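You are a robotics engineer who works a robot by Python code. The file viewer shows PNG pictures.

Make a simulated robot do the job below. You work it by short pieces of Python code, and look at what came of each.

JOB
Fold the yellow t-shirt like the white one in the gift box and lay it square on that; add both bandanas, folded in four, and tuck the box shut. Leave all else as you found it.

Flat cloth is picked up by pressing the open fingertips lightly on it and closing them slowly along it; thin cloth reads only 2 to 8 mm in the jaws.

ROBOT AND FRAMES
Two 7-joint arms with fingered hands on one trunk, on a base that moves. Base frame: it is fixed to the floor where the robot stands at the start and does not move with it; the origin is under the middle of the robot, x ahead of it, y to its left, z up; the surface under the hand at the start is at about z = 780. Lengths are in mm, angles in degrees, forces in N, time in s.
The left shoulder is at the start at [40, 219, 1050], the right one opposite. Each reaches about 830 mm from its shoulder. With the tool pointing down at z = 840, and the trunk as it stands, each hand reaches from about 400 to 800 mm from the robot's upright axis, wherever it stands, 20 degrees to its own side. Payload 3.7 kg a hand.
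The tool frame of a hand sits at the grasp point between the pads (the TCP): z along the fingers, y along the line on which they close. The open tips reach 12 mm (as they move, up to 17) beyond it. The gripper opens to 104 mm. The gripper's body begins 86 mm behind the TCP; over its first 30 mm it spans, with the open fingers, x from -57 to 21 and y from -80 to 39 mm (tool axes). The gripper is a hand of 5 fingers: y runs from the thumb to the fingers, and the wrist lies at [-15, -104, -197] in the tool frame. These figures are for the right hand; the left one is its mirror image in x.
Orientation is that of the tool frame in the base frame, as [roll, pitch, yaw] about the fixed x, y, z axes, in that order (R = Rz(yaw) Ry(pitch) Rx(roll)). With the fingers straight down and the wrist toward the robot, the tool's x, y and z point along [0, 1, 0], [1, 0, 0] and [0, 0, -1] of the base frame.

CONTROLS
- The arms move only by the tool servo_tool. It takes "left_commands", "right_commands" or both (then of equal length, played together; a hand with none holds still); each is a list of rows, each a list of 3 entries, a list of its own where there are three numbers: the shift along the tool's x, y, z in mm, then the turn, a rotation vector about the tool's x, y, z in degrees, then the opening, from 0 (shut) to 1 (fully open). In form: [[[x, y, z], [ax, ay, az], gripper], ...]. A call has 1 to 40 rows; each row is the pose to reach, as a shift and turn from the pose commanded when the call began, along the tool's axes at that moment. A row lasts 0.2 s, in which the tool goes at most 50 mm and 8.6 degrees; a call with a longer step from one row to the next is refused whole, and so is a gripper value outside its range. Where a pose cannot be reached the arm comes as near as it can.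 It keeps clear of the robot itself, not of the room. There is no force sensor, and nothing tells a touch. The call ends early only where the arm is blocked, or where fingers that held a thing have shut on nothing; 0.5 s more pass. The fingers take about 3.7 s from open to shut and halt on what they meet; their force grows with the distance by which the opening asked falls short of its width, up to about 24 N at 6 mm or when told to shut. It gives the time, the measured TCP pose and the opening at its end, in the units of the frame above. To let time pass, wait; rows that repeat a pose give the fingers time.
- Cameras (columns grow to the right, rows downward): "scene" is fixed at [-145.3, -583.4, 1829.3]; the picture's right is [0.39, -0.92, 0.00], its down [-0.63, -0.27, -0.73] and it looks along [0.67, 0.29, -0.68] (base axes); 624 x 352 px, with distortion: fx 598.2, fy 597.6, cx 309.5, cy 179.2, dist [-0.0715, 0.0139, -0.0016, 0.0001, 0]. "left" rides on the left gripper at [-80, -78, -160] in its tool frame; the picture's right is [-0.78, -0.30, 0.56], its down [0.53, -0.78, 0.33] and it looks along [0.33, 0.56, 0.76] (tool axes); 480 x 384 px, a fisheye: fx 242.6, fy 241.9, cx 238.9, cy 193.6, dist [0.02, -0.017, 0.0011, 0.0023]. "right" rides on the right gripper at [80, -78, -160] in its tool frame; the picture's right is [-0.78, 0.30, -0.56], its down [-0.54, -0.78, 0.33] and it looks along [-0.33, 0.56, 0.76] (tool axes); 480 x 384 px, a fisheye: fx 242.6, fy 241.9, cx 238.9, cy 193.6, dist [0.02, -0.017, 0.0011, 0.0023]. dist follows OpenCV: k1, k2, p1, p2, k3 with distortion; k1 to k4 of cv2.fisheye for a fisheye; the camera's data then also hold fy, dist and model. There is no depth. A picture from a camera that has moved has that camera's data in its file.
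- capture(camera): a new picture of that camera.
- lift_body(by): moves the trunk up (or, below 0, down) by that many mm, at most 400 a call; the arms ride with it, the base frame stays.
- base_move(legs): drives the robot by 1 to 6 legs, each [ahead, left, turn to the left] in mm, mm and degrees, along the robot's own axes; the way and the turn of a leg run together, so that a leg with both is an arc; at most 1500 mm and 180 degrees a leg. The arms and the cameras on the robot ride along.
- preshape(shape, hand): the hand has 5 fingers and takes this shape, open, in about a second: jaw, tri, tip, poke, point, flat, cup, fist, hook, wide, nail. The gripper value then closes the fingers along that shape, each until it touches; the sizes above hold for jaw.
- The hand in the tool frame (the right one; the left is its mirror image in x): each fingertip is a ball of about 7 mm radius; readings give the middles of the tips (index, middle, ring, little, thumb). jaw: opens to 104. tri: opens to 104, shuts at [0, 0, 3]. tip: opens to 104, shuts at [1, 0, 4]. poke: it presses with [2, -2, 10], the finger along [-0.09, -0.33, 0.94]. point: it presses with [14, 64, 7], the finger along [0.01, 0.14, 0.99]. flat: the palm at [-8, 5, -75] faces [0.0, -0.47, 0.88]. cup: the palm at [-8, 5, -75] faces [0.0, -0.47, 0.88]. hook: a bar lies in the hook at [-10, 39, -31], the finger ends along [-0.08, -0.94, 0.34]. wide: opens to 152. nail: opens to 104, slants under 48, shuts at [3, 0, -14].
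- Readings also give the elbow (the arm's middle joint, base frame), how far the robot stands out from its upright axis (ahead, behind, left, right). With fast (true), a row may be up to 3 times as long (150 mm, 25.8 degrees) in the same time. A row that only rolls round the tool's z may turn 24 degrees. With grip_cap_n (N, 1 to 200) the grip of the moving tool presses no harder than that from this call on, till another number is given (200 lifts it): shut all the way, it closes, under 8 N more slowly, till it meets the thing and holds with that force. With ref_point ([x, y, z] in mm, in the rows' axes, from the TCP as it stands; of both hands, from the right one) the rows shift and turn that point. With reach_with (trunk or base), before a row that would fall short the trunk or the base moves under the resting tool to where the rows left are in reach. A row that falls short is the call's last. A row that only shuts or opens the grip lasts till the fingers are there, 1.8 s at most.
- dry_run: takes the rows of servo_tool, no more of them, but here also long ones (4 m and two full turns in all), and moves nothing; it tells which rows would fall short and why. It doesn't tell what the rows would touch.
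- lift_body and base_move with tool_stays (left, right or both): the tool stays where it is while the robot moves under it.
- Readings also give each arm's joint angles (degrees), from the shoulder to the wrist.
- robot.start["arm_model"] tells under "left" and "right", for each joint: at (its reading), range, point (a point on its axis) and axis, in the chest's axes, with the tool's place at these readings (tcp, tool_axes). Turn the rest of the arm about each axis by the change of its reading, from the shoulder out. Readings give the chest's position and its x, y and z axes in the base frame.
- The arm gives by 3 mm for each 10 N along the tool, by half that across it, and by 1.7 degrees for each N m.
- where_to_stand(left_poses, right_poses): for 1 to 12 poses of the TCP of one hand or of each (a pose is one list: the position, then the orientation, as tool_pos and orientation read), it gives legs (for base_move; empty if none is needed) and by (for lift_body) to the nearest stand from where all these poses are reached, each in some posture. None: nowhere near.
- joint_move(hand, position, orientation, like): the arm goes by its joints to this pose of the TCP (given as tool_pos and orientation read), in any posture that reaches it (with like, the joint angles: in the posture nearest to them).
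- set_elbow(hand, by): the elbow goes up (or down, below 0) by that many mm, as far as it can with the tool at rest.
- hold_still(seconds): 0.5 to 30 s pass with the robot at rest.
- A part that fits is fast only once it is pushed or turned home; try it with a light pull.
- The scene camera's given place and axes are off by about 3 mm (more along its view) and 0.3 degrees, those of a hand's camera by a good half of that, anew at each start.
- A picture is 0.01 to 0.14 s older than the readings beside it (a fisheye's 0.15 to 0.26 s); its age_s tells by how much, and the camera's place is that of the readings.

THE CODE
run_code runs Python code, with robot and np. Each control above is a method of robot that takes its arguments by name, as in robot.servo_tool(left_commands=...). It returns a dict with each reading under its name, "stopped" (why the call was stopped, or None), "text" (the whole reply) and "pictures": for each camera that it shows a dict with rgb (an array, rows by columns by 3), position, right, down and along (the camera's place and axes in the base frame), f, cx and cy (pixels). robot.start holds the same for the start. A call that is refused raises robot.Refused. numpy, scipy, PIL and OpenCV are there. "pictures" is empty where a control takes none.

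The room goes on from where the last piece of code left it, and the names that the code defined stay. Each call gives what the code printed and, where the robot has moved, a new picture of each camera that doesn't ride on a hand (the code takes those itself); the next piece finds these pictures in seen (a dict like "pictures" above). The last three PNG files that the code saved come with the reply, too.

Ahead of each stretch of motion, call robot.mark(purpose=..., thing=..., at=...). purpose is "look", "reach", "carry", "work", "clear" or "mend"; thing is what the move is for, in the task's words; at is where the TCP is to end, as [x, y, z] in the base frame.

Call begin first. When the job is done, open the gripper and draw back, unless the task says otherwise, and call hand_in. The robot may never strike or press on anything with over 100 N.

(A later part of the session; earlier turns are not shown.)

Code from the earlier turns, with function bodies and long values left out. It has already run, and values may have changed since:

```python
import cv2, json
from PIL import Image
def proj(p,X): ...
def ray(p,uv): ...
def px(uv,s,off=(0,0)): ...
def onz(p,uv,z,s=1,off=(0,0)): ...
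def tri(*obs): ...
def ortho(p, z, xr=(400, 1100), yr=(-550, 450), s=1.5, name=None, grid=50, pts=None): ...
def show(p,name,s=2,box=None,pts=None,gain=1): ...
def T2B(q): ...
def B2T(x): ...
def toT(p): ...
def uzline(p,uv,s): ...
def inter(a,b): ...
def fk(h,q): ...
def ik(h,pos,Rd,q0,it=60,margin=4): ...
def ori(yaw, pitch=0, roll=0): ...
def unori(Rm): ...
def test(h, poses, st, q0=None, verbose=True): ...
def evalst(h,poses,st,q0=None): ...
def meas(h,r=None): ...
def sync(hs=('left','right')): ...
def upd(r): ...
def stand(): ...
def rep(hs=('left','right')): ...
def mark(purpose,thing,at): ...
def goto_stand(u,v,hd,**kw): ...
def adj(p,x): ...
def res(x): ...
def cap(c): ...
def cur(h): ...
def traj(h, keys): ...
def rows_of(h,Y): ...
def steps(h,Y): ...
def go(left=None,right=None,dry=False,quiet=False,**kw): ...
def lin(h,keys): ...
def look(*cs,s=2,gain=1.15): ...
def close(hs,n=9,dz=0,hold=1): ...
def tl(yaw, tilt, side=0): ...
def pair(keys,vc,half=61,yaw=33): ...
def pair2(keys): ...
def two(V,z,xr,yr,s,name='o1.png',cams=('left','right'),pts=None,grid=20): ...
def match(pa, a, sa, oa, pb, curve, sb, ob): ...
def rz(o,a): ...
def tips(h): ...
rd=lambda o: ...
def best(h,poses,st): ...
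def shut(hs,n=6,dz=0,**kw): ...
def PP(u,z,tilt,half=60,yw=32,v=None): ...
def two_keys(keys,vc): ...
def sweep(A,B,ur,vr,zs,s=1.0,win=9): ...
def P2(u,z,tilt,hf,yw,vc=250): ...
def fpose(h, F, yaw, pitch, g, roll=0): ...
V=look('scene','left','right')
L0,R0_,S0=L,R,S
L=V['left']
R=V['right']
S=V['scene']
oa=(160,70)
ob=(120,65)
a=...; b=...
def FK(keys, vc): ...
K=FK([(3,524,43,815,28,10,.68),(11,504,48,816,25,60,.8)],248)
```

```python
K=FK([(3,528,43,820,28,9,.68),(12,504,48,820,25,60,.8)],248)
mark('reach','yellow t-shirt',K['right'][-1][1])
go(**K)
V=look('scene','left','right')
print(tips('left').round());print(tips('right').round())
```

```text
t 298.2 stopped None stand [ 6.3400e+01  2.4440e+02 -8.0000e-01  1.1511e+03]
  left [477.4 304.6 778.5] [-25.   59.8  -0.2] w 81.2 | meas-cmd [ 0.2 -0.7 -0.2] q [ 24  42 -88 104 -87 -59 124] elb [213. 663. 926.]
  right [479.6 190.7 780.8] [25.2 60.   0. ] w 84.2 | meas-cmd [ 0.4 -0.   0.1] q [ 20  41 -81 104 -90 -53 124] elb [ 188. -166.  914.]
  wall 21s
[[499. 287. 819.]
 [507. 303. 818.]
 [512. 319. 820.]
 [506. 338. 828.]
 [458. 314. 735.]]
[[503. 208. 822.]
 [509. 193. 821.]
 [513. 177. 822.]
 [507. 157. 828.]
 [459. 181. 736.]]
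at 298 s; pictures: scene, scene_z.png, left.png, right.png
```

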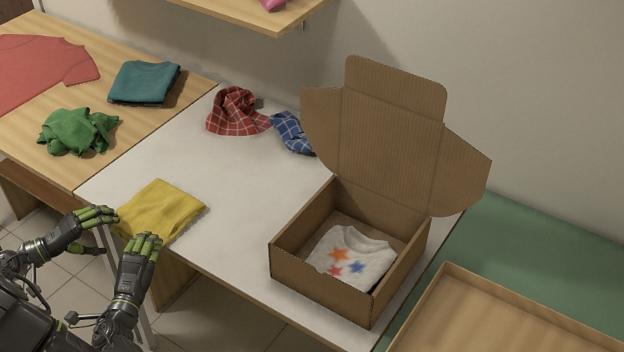

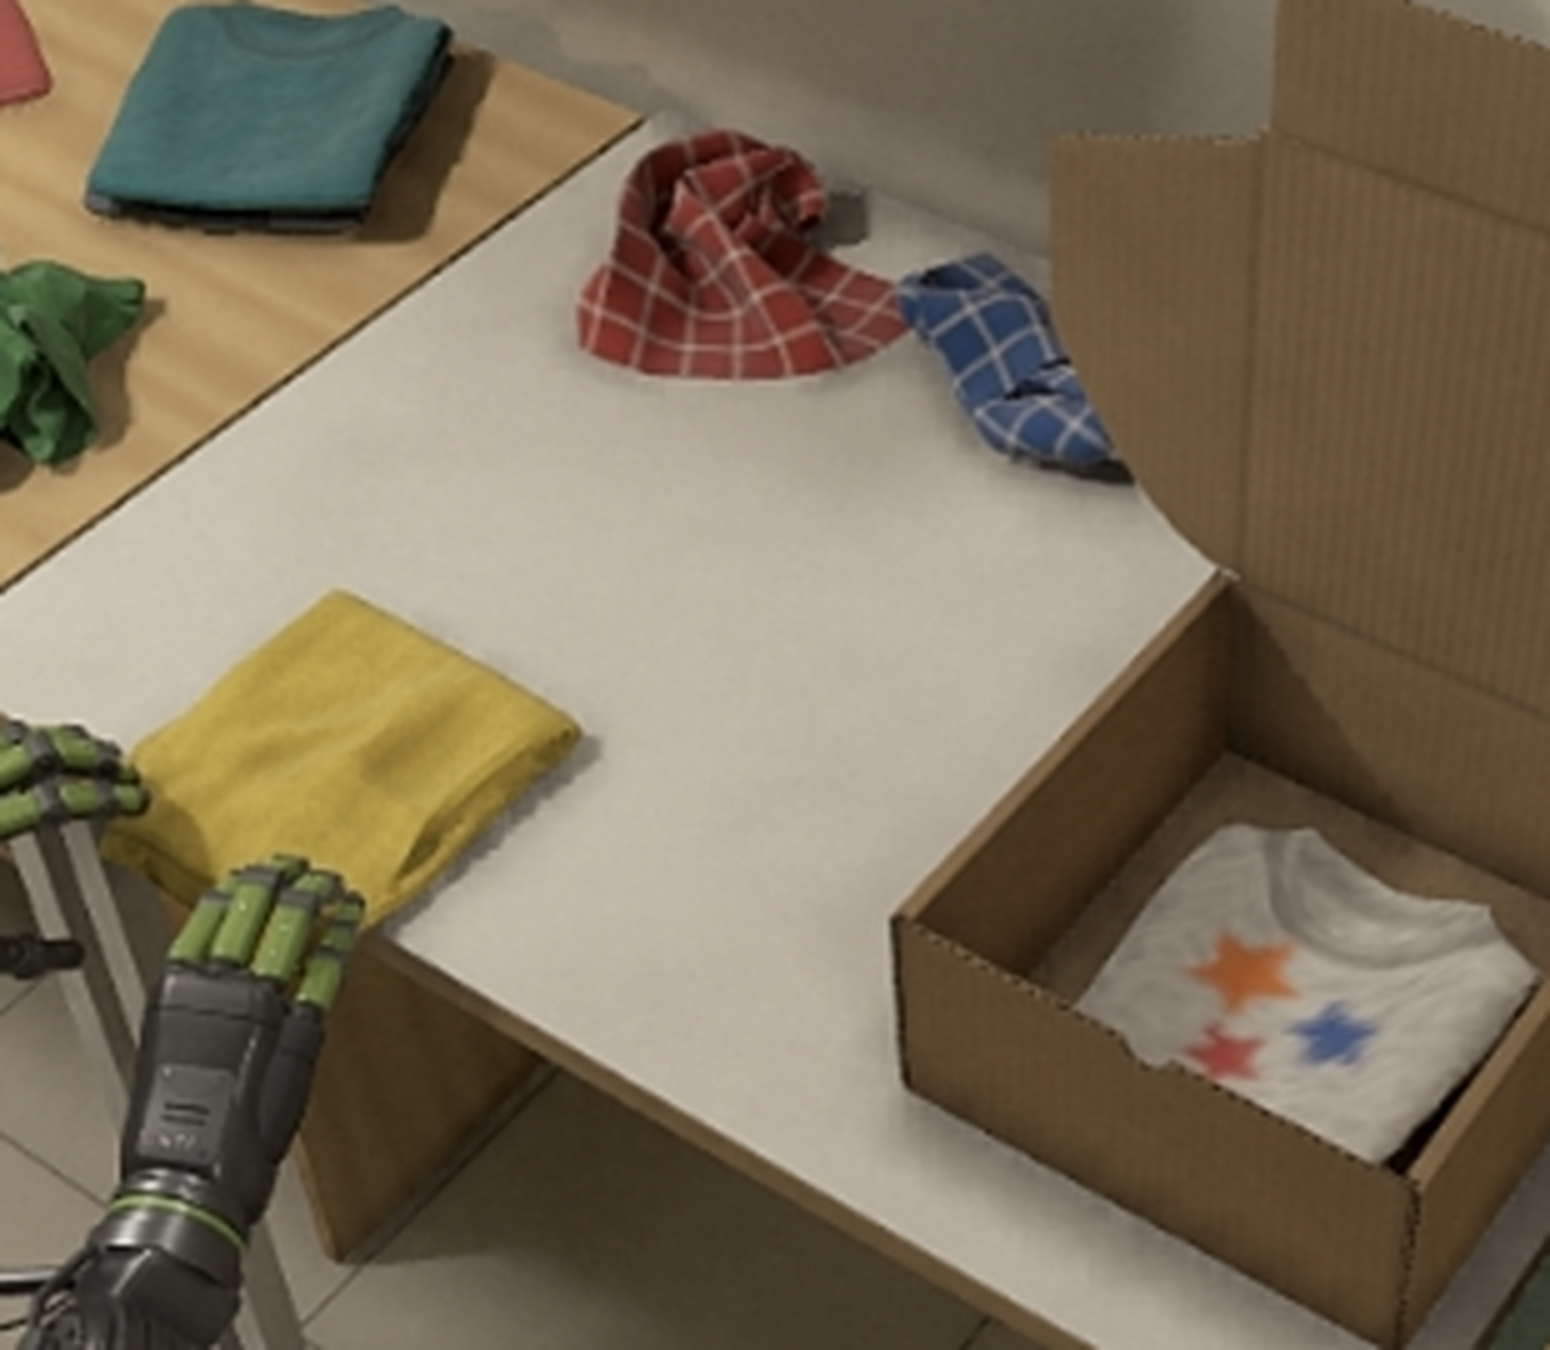

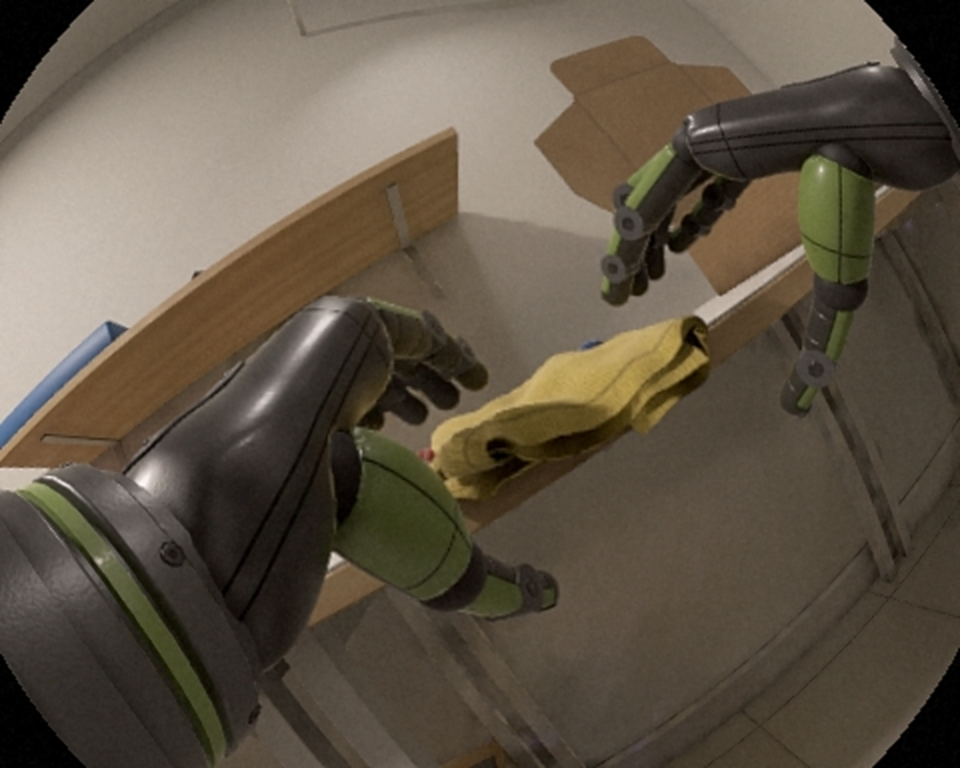

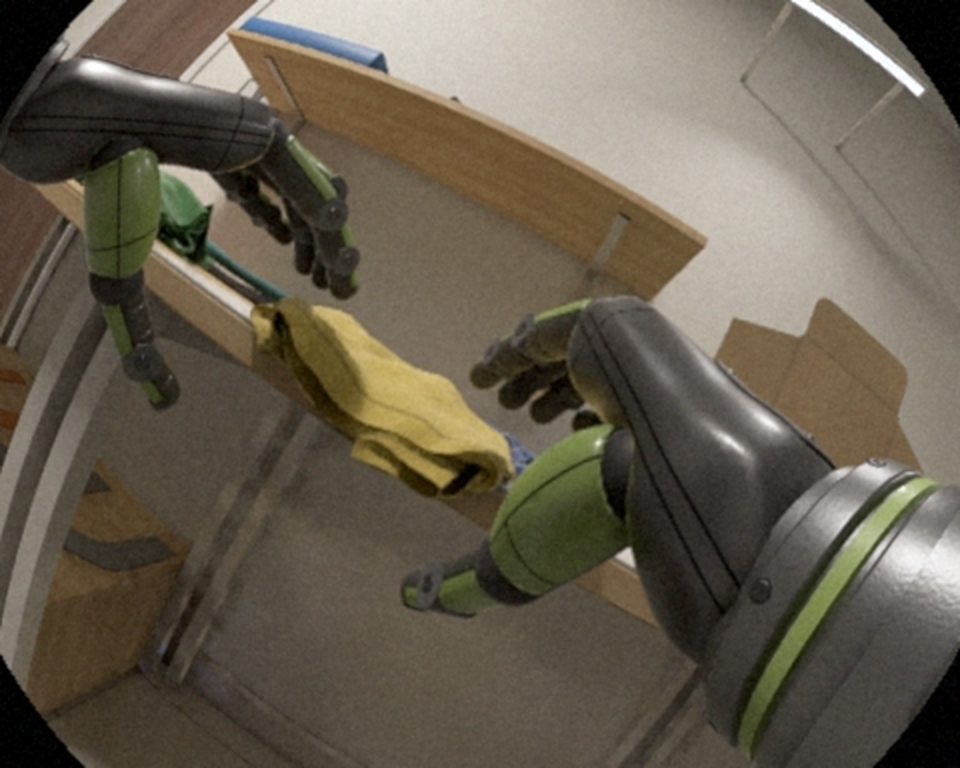

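```python
def front(p,u,vr,zr,s,grid=20,gain=1.4):
    H=int((zr[1]-zr[0])*s);W=int((vr[1]-vr[0])*s)
    zs=zr[1]-np.arange(H)/s; vs=vr[1]-np.arange(W)/s
    ZZ,VV=np.meshgrid(zs,vs,indexing='ij')
    uv=proj(p,np.stack([np.full(ZZ.size,u),VV.ravel(),ZZ.ravel()],1)).astype(np.float32)
    im=cv2.remap(p['rgb'],uv[:,0].reshape(H,W),uv[:,1].reshape(H,W),cv2.INTER_CUBIC)
    im=np.clip(255*(im/255.)**(1/gain),0,255).astype(np.uint8)
    ov=im.copy()
    zz=range(int(np.ceil(zr[0]/grid)*grid),zr[1]+1,grid); vv=range(int(np.ceil(vr[0]/grid)*grid),vr[1]+1,grid)
    for z in zz: cv2.line(ov,(0,int((zr[1]-z)*s)),(W,int((zr[1]-z)*s)),(0,255,255),1)
    for v in vv: cv2.line(ov,(int((vr[1]-v)*s),0),(int((vr[1]-v)*s),H),(0,255,255),1)
    im=cv2.addWeighted(ov,.3,im,.7,0)
    for z in zz: cv2.putText(im,str(z),(2,int((zr[1]-z)*s)-2),0,.45,(255,255,255),1,cv2.LINE_AA)
    for v in vv: cv2.putText(im,str(v),(int((vr[1]-v)*s)+2,14),0,.45,(255,255,255),1,cv2.LINE_AA)
    return im
Image.fromarray(np.vstack([front(V[c],490,(140,360),(730,840),6) for c in ('left','right')])).save('a.png')
print(V['left']['position'],V['right']['position'])
ortho(V['scene'],803,(440,720),(130,370),3.5,'b.png',grid=20);
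```

```text
[282.70967706 307.97684734 791.9       ] [284.33730448 187.25190862 793.7       ]
at 298 s; pictures: a.png, b.png
```

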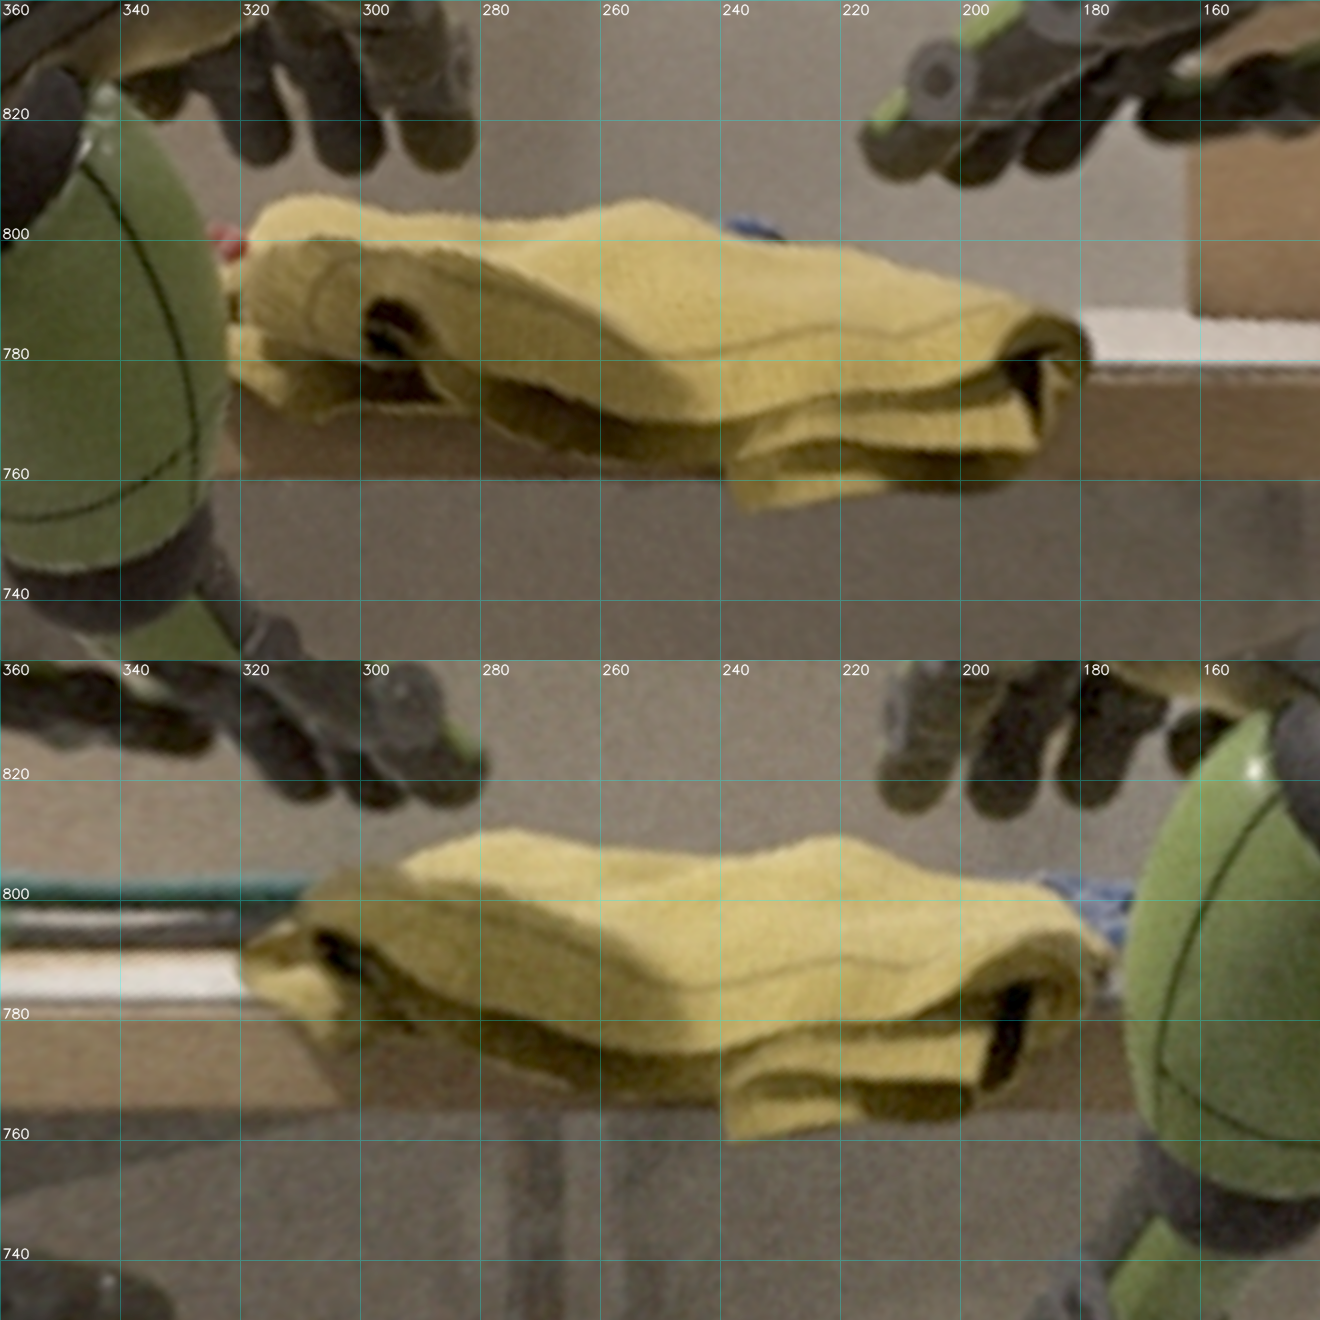

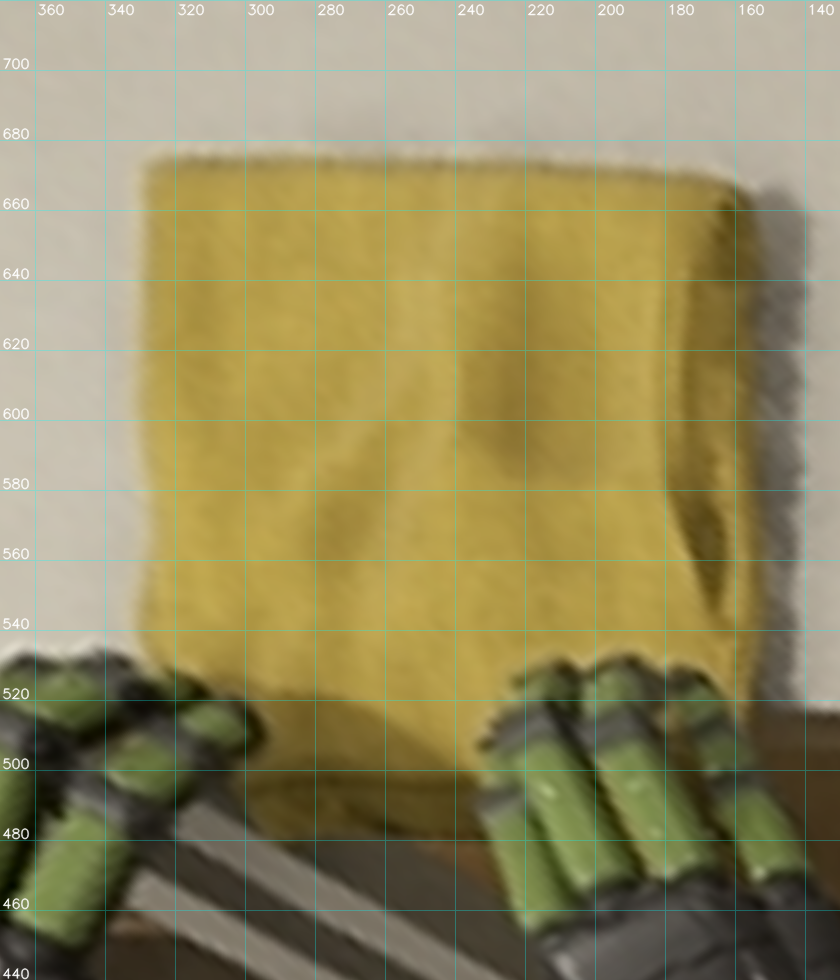

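```python
mark('reach','yellow t-shirt',[497,201,778])
go(left=[(3,[494,296,786,-25,60,0,.62]),(13,[493,295,789,-25,60,0,0]),(14,[493,295,789,-25,60,0,0])],
   right=[(3,[498,200,775,25,60,0,.62]),(13,[497,201,780,25,60,0,0]),(14,[497,201,780,25,60,0,0])],grip_cap_n=12)
V=look('scene','left','right')
Image.fromarray(np.vstack([front(V[c],495,(140,360),(730,840),6) for c in ('left','right')])).save('a.png')
print(tips('left').round());print(tips('right').round())
```

```text
t 303.5 stopped None stand [ 6.3400e+01  2.4440e+02 -8.0000e-01  1.1511e+03]
  left [493.  295.  789.1] [-24.9  59.8  -0.2] w 9.2 | meas-cmd [-0.  -0.   0.1] q [ 26  41 -87 104 -84 -57 122] elb [221. 657. 925.]
  right [497.5 201.4 779.9] [25.1 60.  -0. ] w 10.2 | meas-cmd [ 0.5  0.4 -0.1] q [ 21  38 -80 101 -89 -52 124] elb [ 198. -154.  909.]
  wall 66s
[[498. 286. 796.]
 [505. 301. 796.]
 [509. 318. 794.]
 [506. 336. 803.]
 [490. 295. 784.]]
[[503. 210. 787.]
 [511. 196. 790.]
 [513. 178. 788.]
 [510. 161. 794.]
 [496. 203. 775.]]
at 305 s; pictures: scene, left.png, right.png, a.png
```

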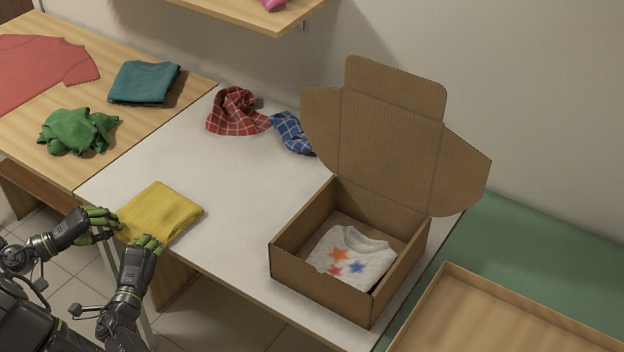

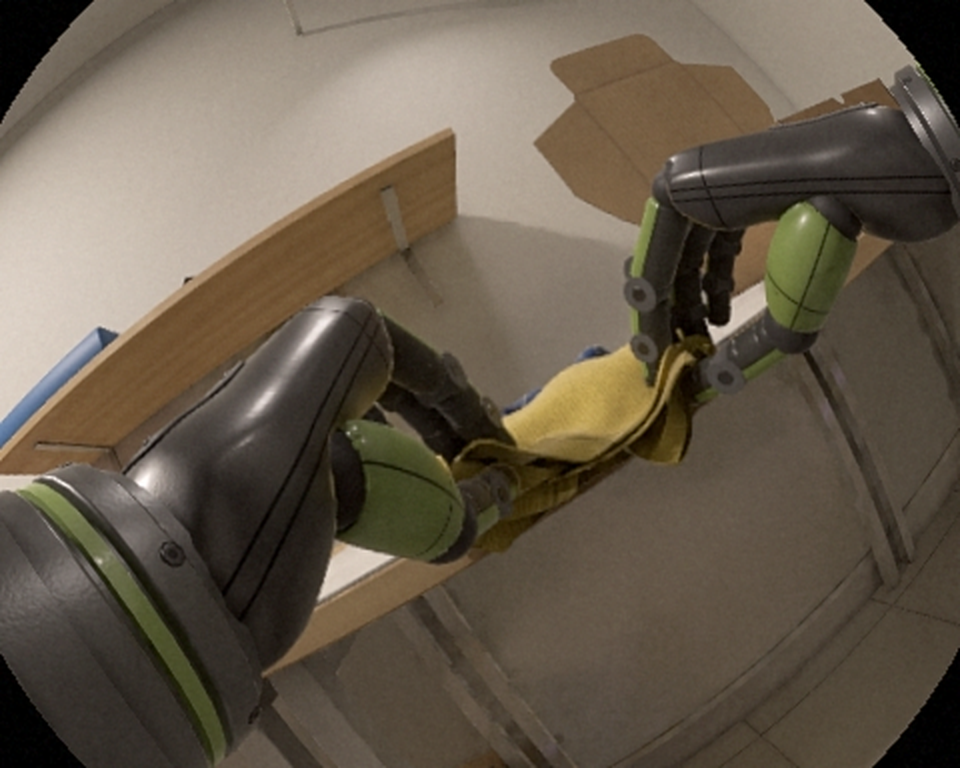

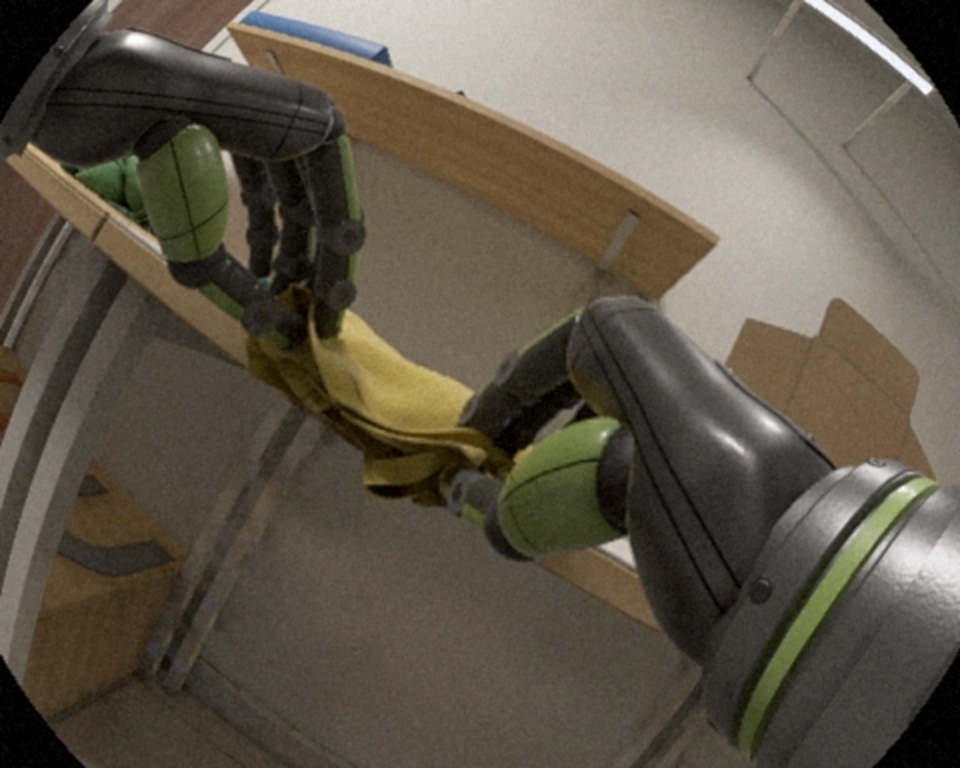

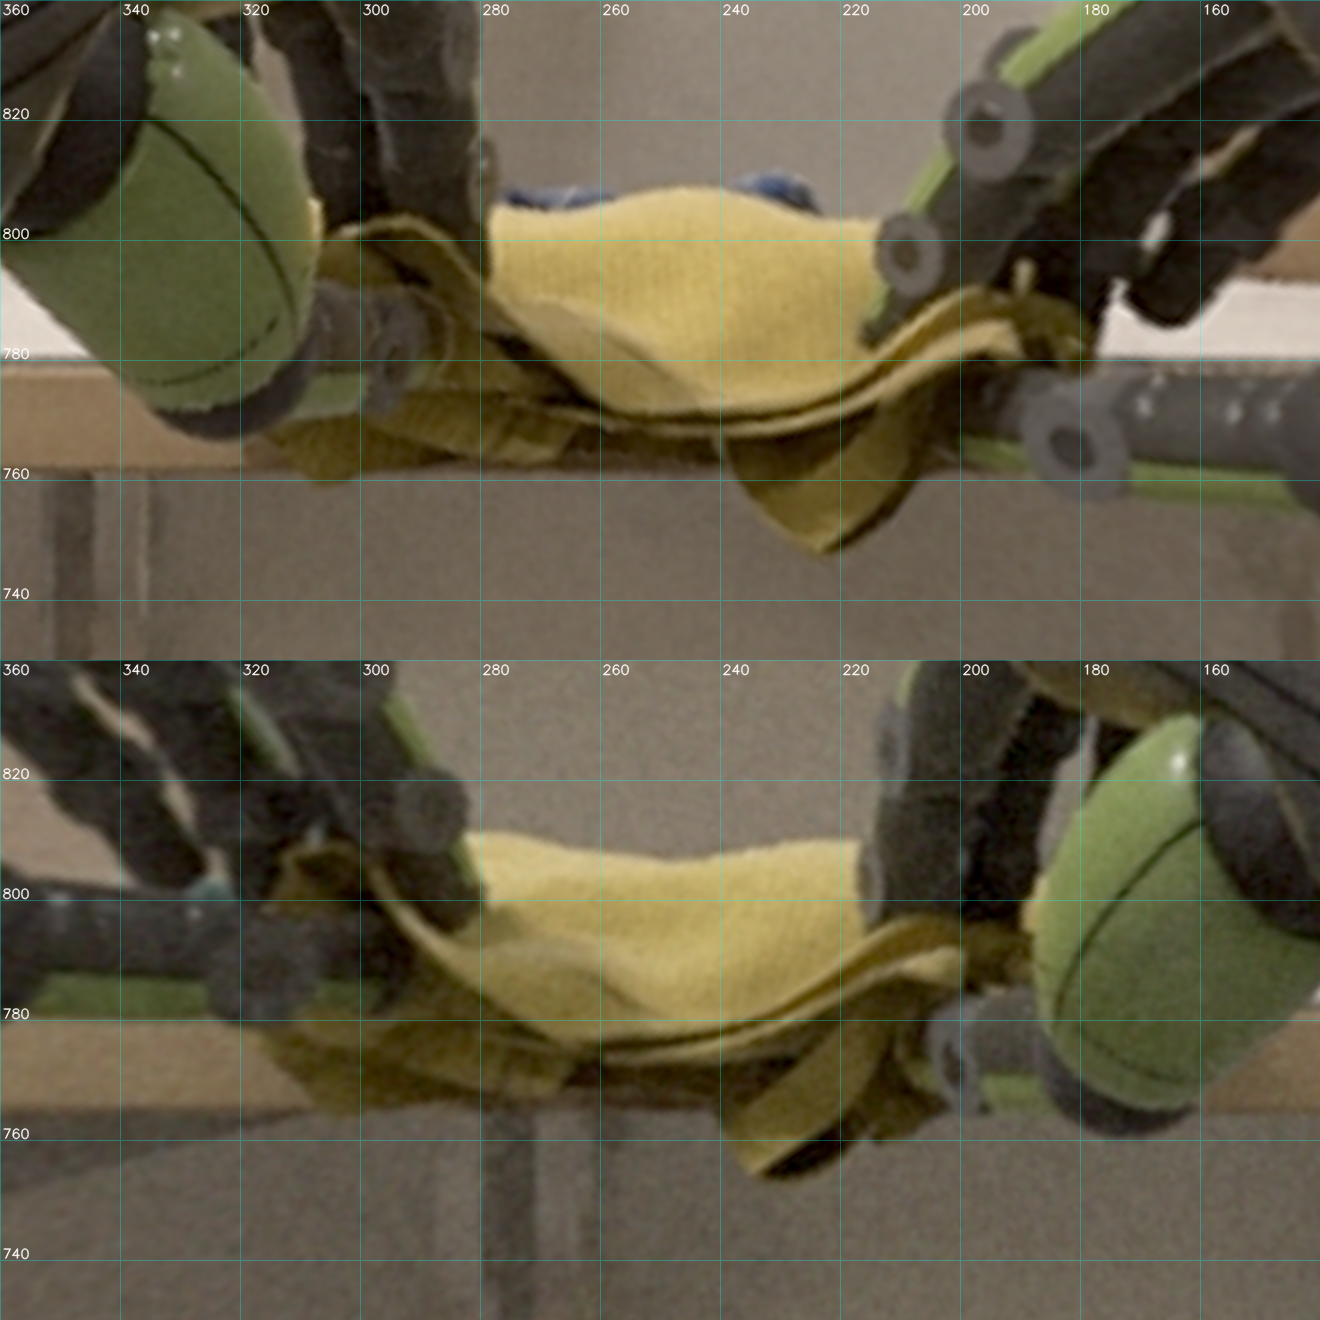

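```python
def OK(keys,vc):
    # keys: (row,u,z,pitch,g,half,yaw), plain yaw-pitch hands
    return dict(left=[(n,[u-1,vc+hf,z-1,-yw,p,0,g]) for n,u,z,p,g,hf,yw in keys],right=[(n,[u+1,vc-hf,z+1,yw,p,0,g]) for n,u,z,p,g,hf,yw in keys])
mark('work','yellow t-shirt',[718,196,930])
go(**OK([(3,503,826,58,0,49,25),(6,535,885,50,0,51,26),(9,590,935,39,0,52,27),(12,660,952,28,0,52,28),(16,718,930,20,0,52,29)],248))
V=look('scene','left','right')
```

```text
t 308.9 stopped None stand [ 6.3400e+01  2.4440e+02 -8.0000e-01  1.1508e+03]
  left [717.4 299.6 928.5] [-29.1  20.2   0.1] w 2.6 | meas-cmd [ 0.4 -0.4 -0.5] q [ 86  32 -98  84  47 -32  50] elb [ 388.  613. 1131.]
  right [719.2 196.2 930.8] [28.7 20.2  0.2] w 6.9 | meas-cmd [ 0.2  0.2 -0.2] q [ 82  29 -91  82  48 -35  44] elb [ 383. -115. 1113.]
  wall 62s
at 309 s; pictures: scene, scene_z.png, left.png, right.png
```

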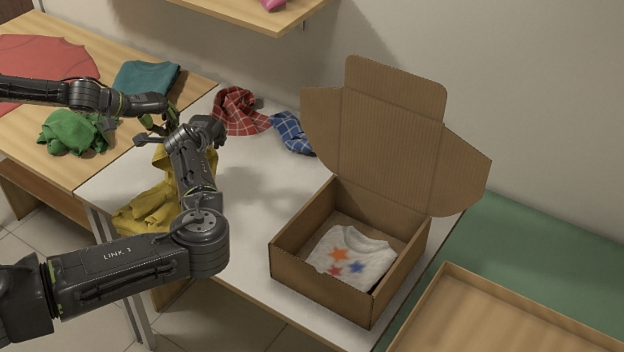

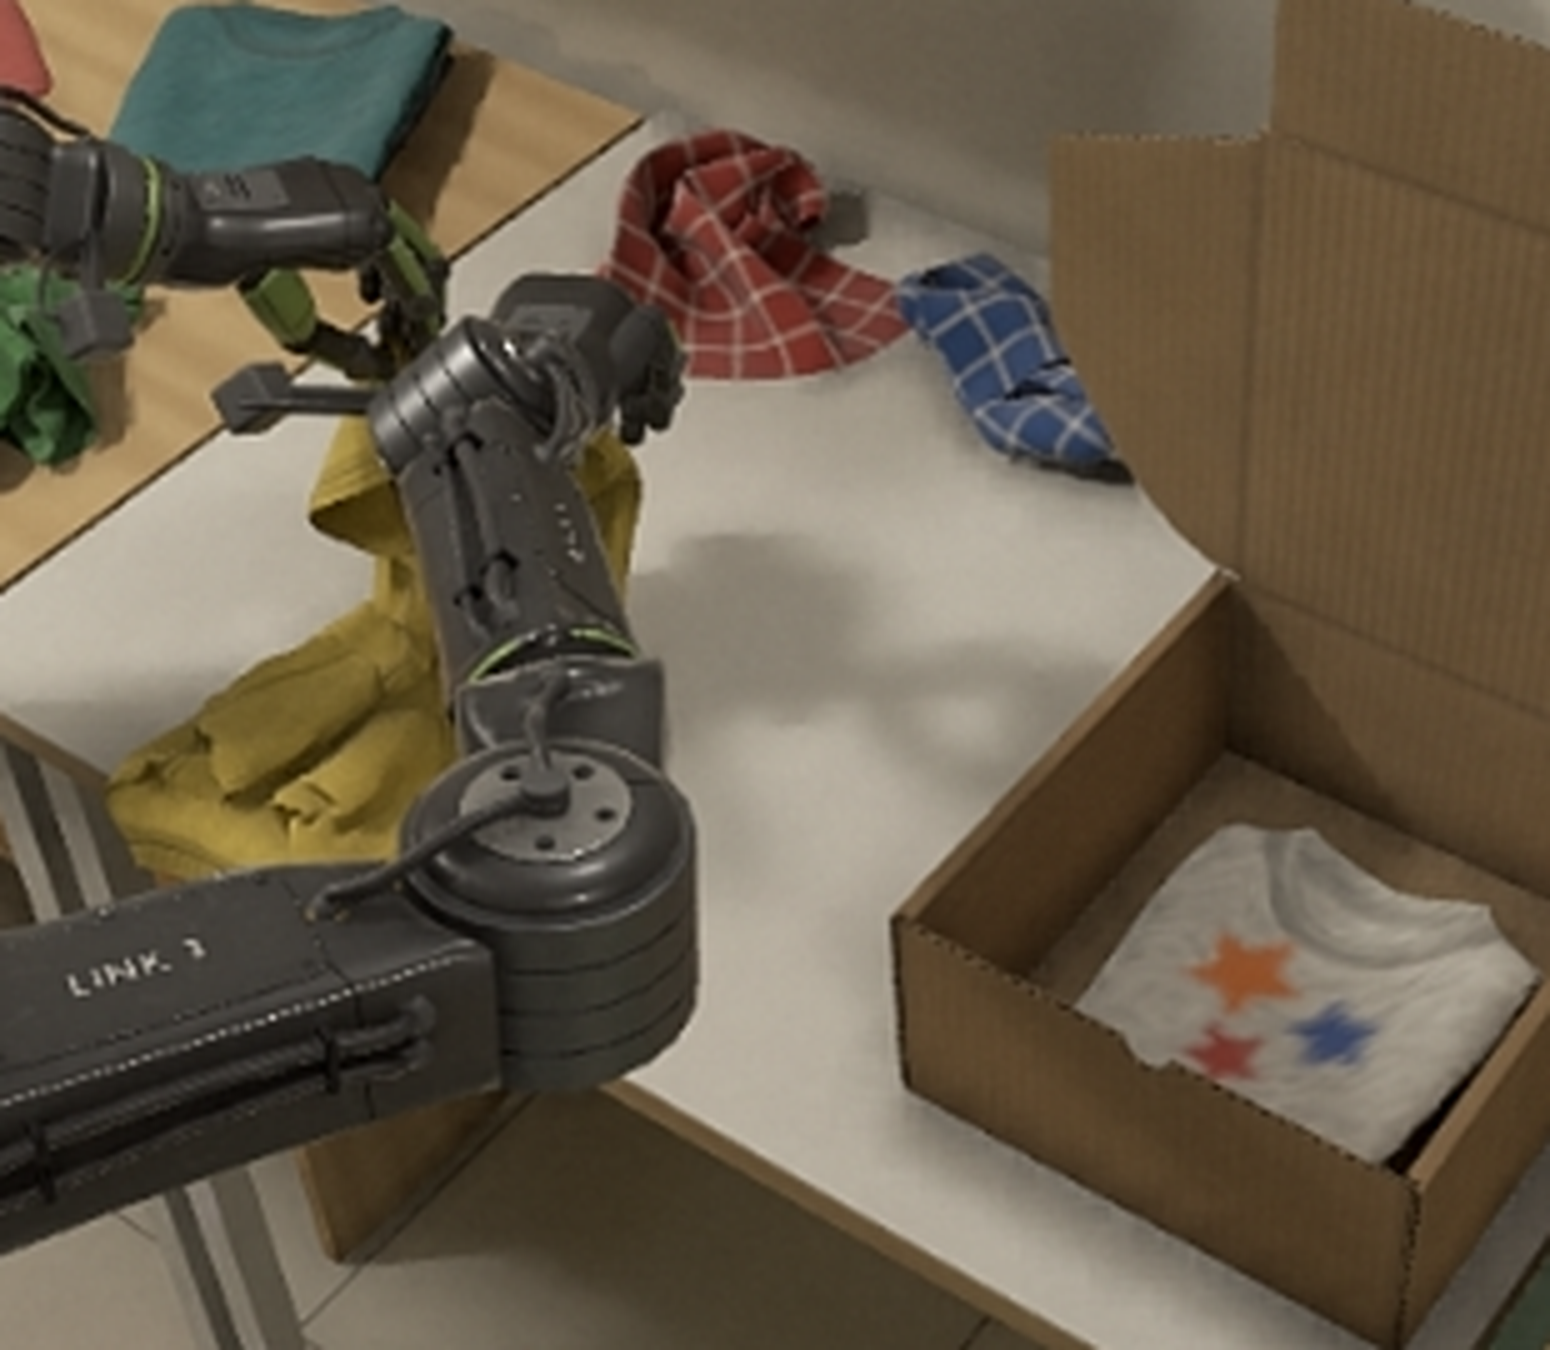

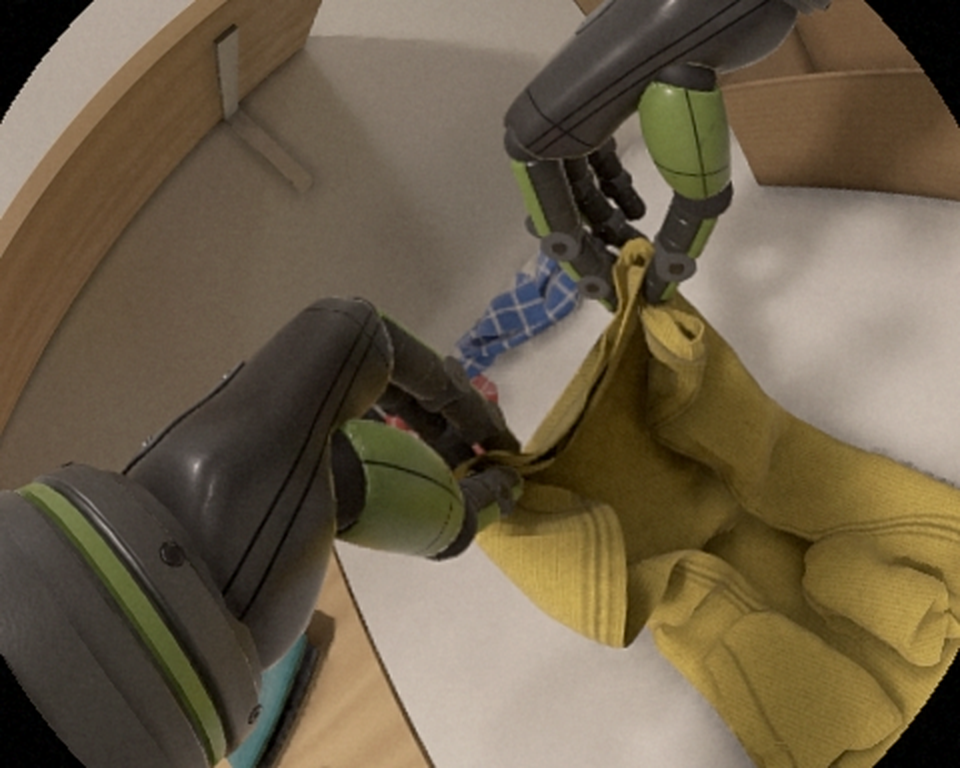

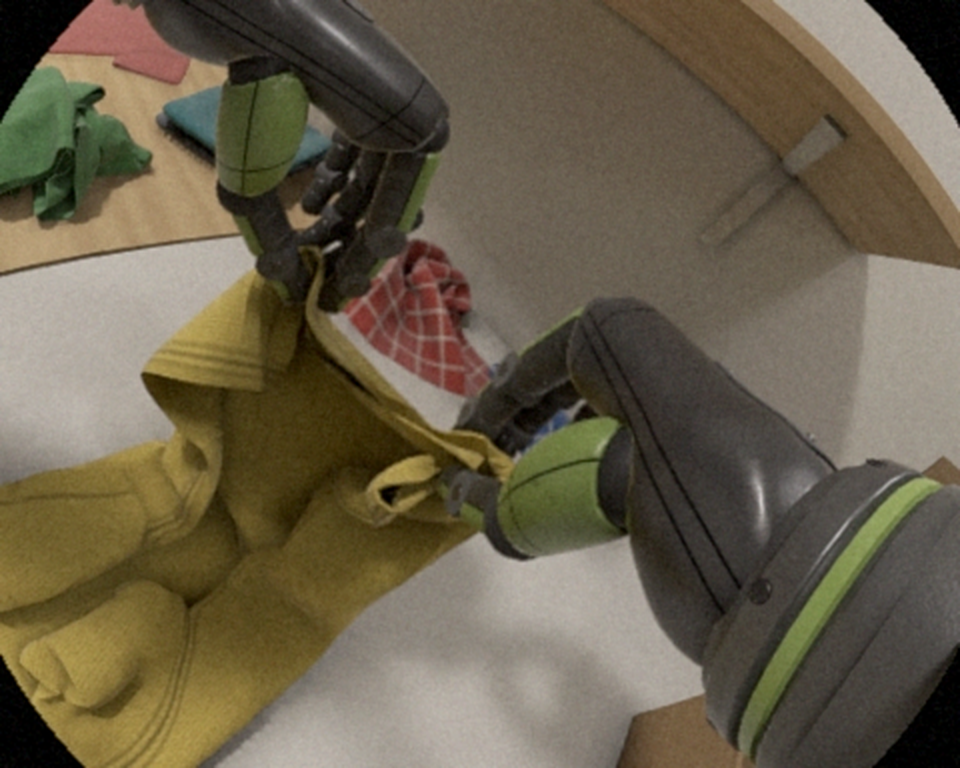

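```python
L=V['left'];R=V['right'];S=V['scene']
show(L,'a.png',6,(220,105,480,384),gain=1.5)
show(R,'b.png',6,(0,105,260,384),gain=1.5)
two(V,795,(500,760),(130,370),3.2,grid=20)
print(L['position'],R['position'])
```

```text
[ 566.23593337  292.18089903 1051.7       ] [ 567.75312599  203.87875791 1054.8       ]
at 309 s; pictures: a.png, b.png, o1.png
```

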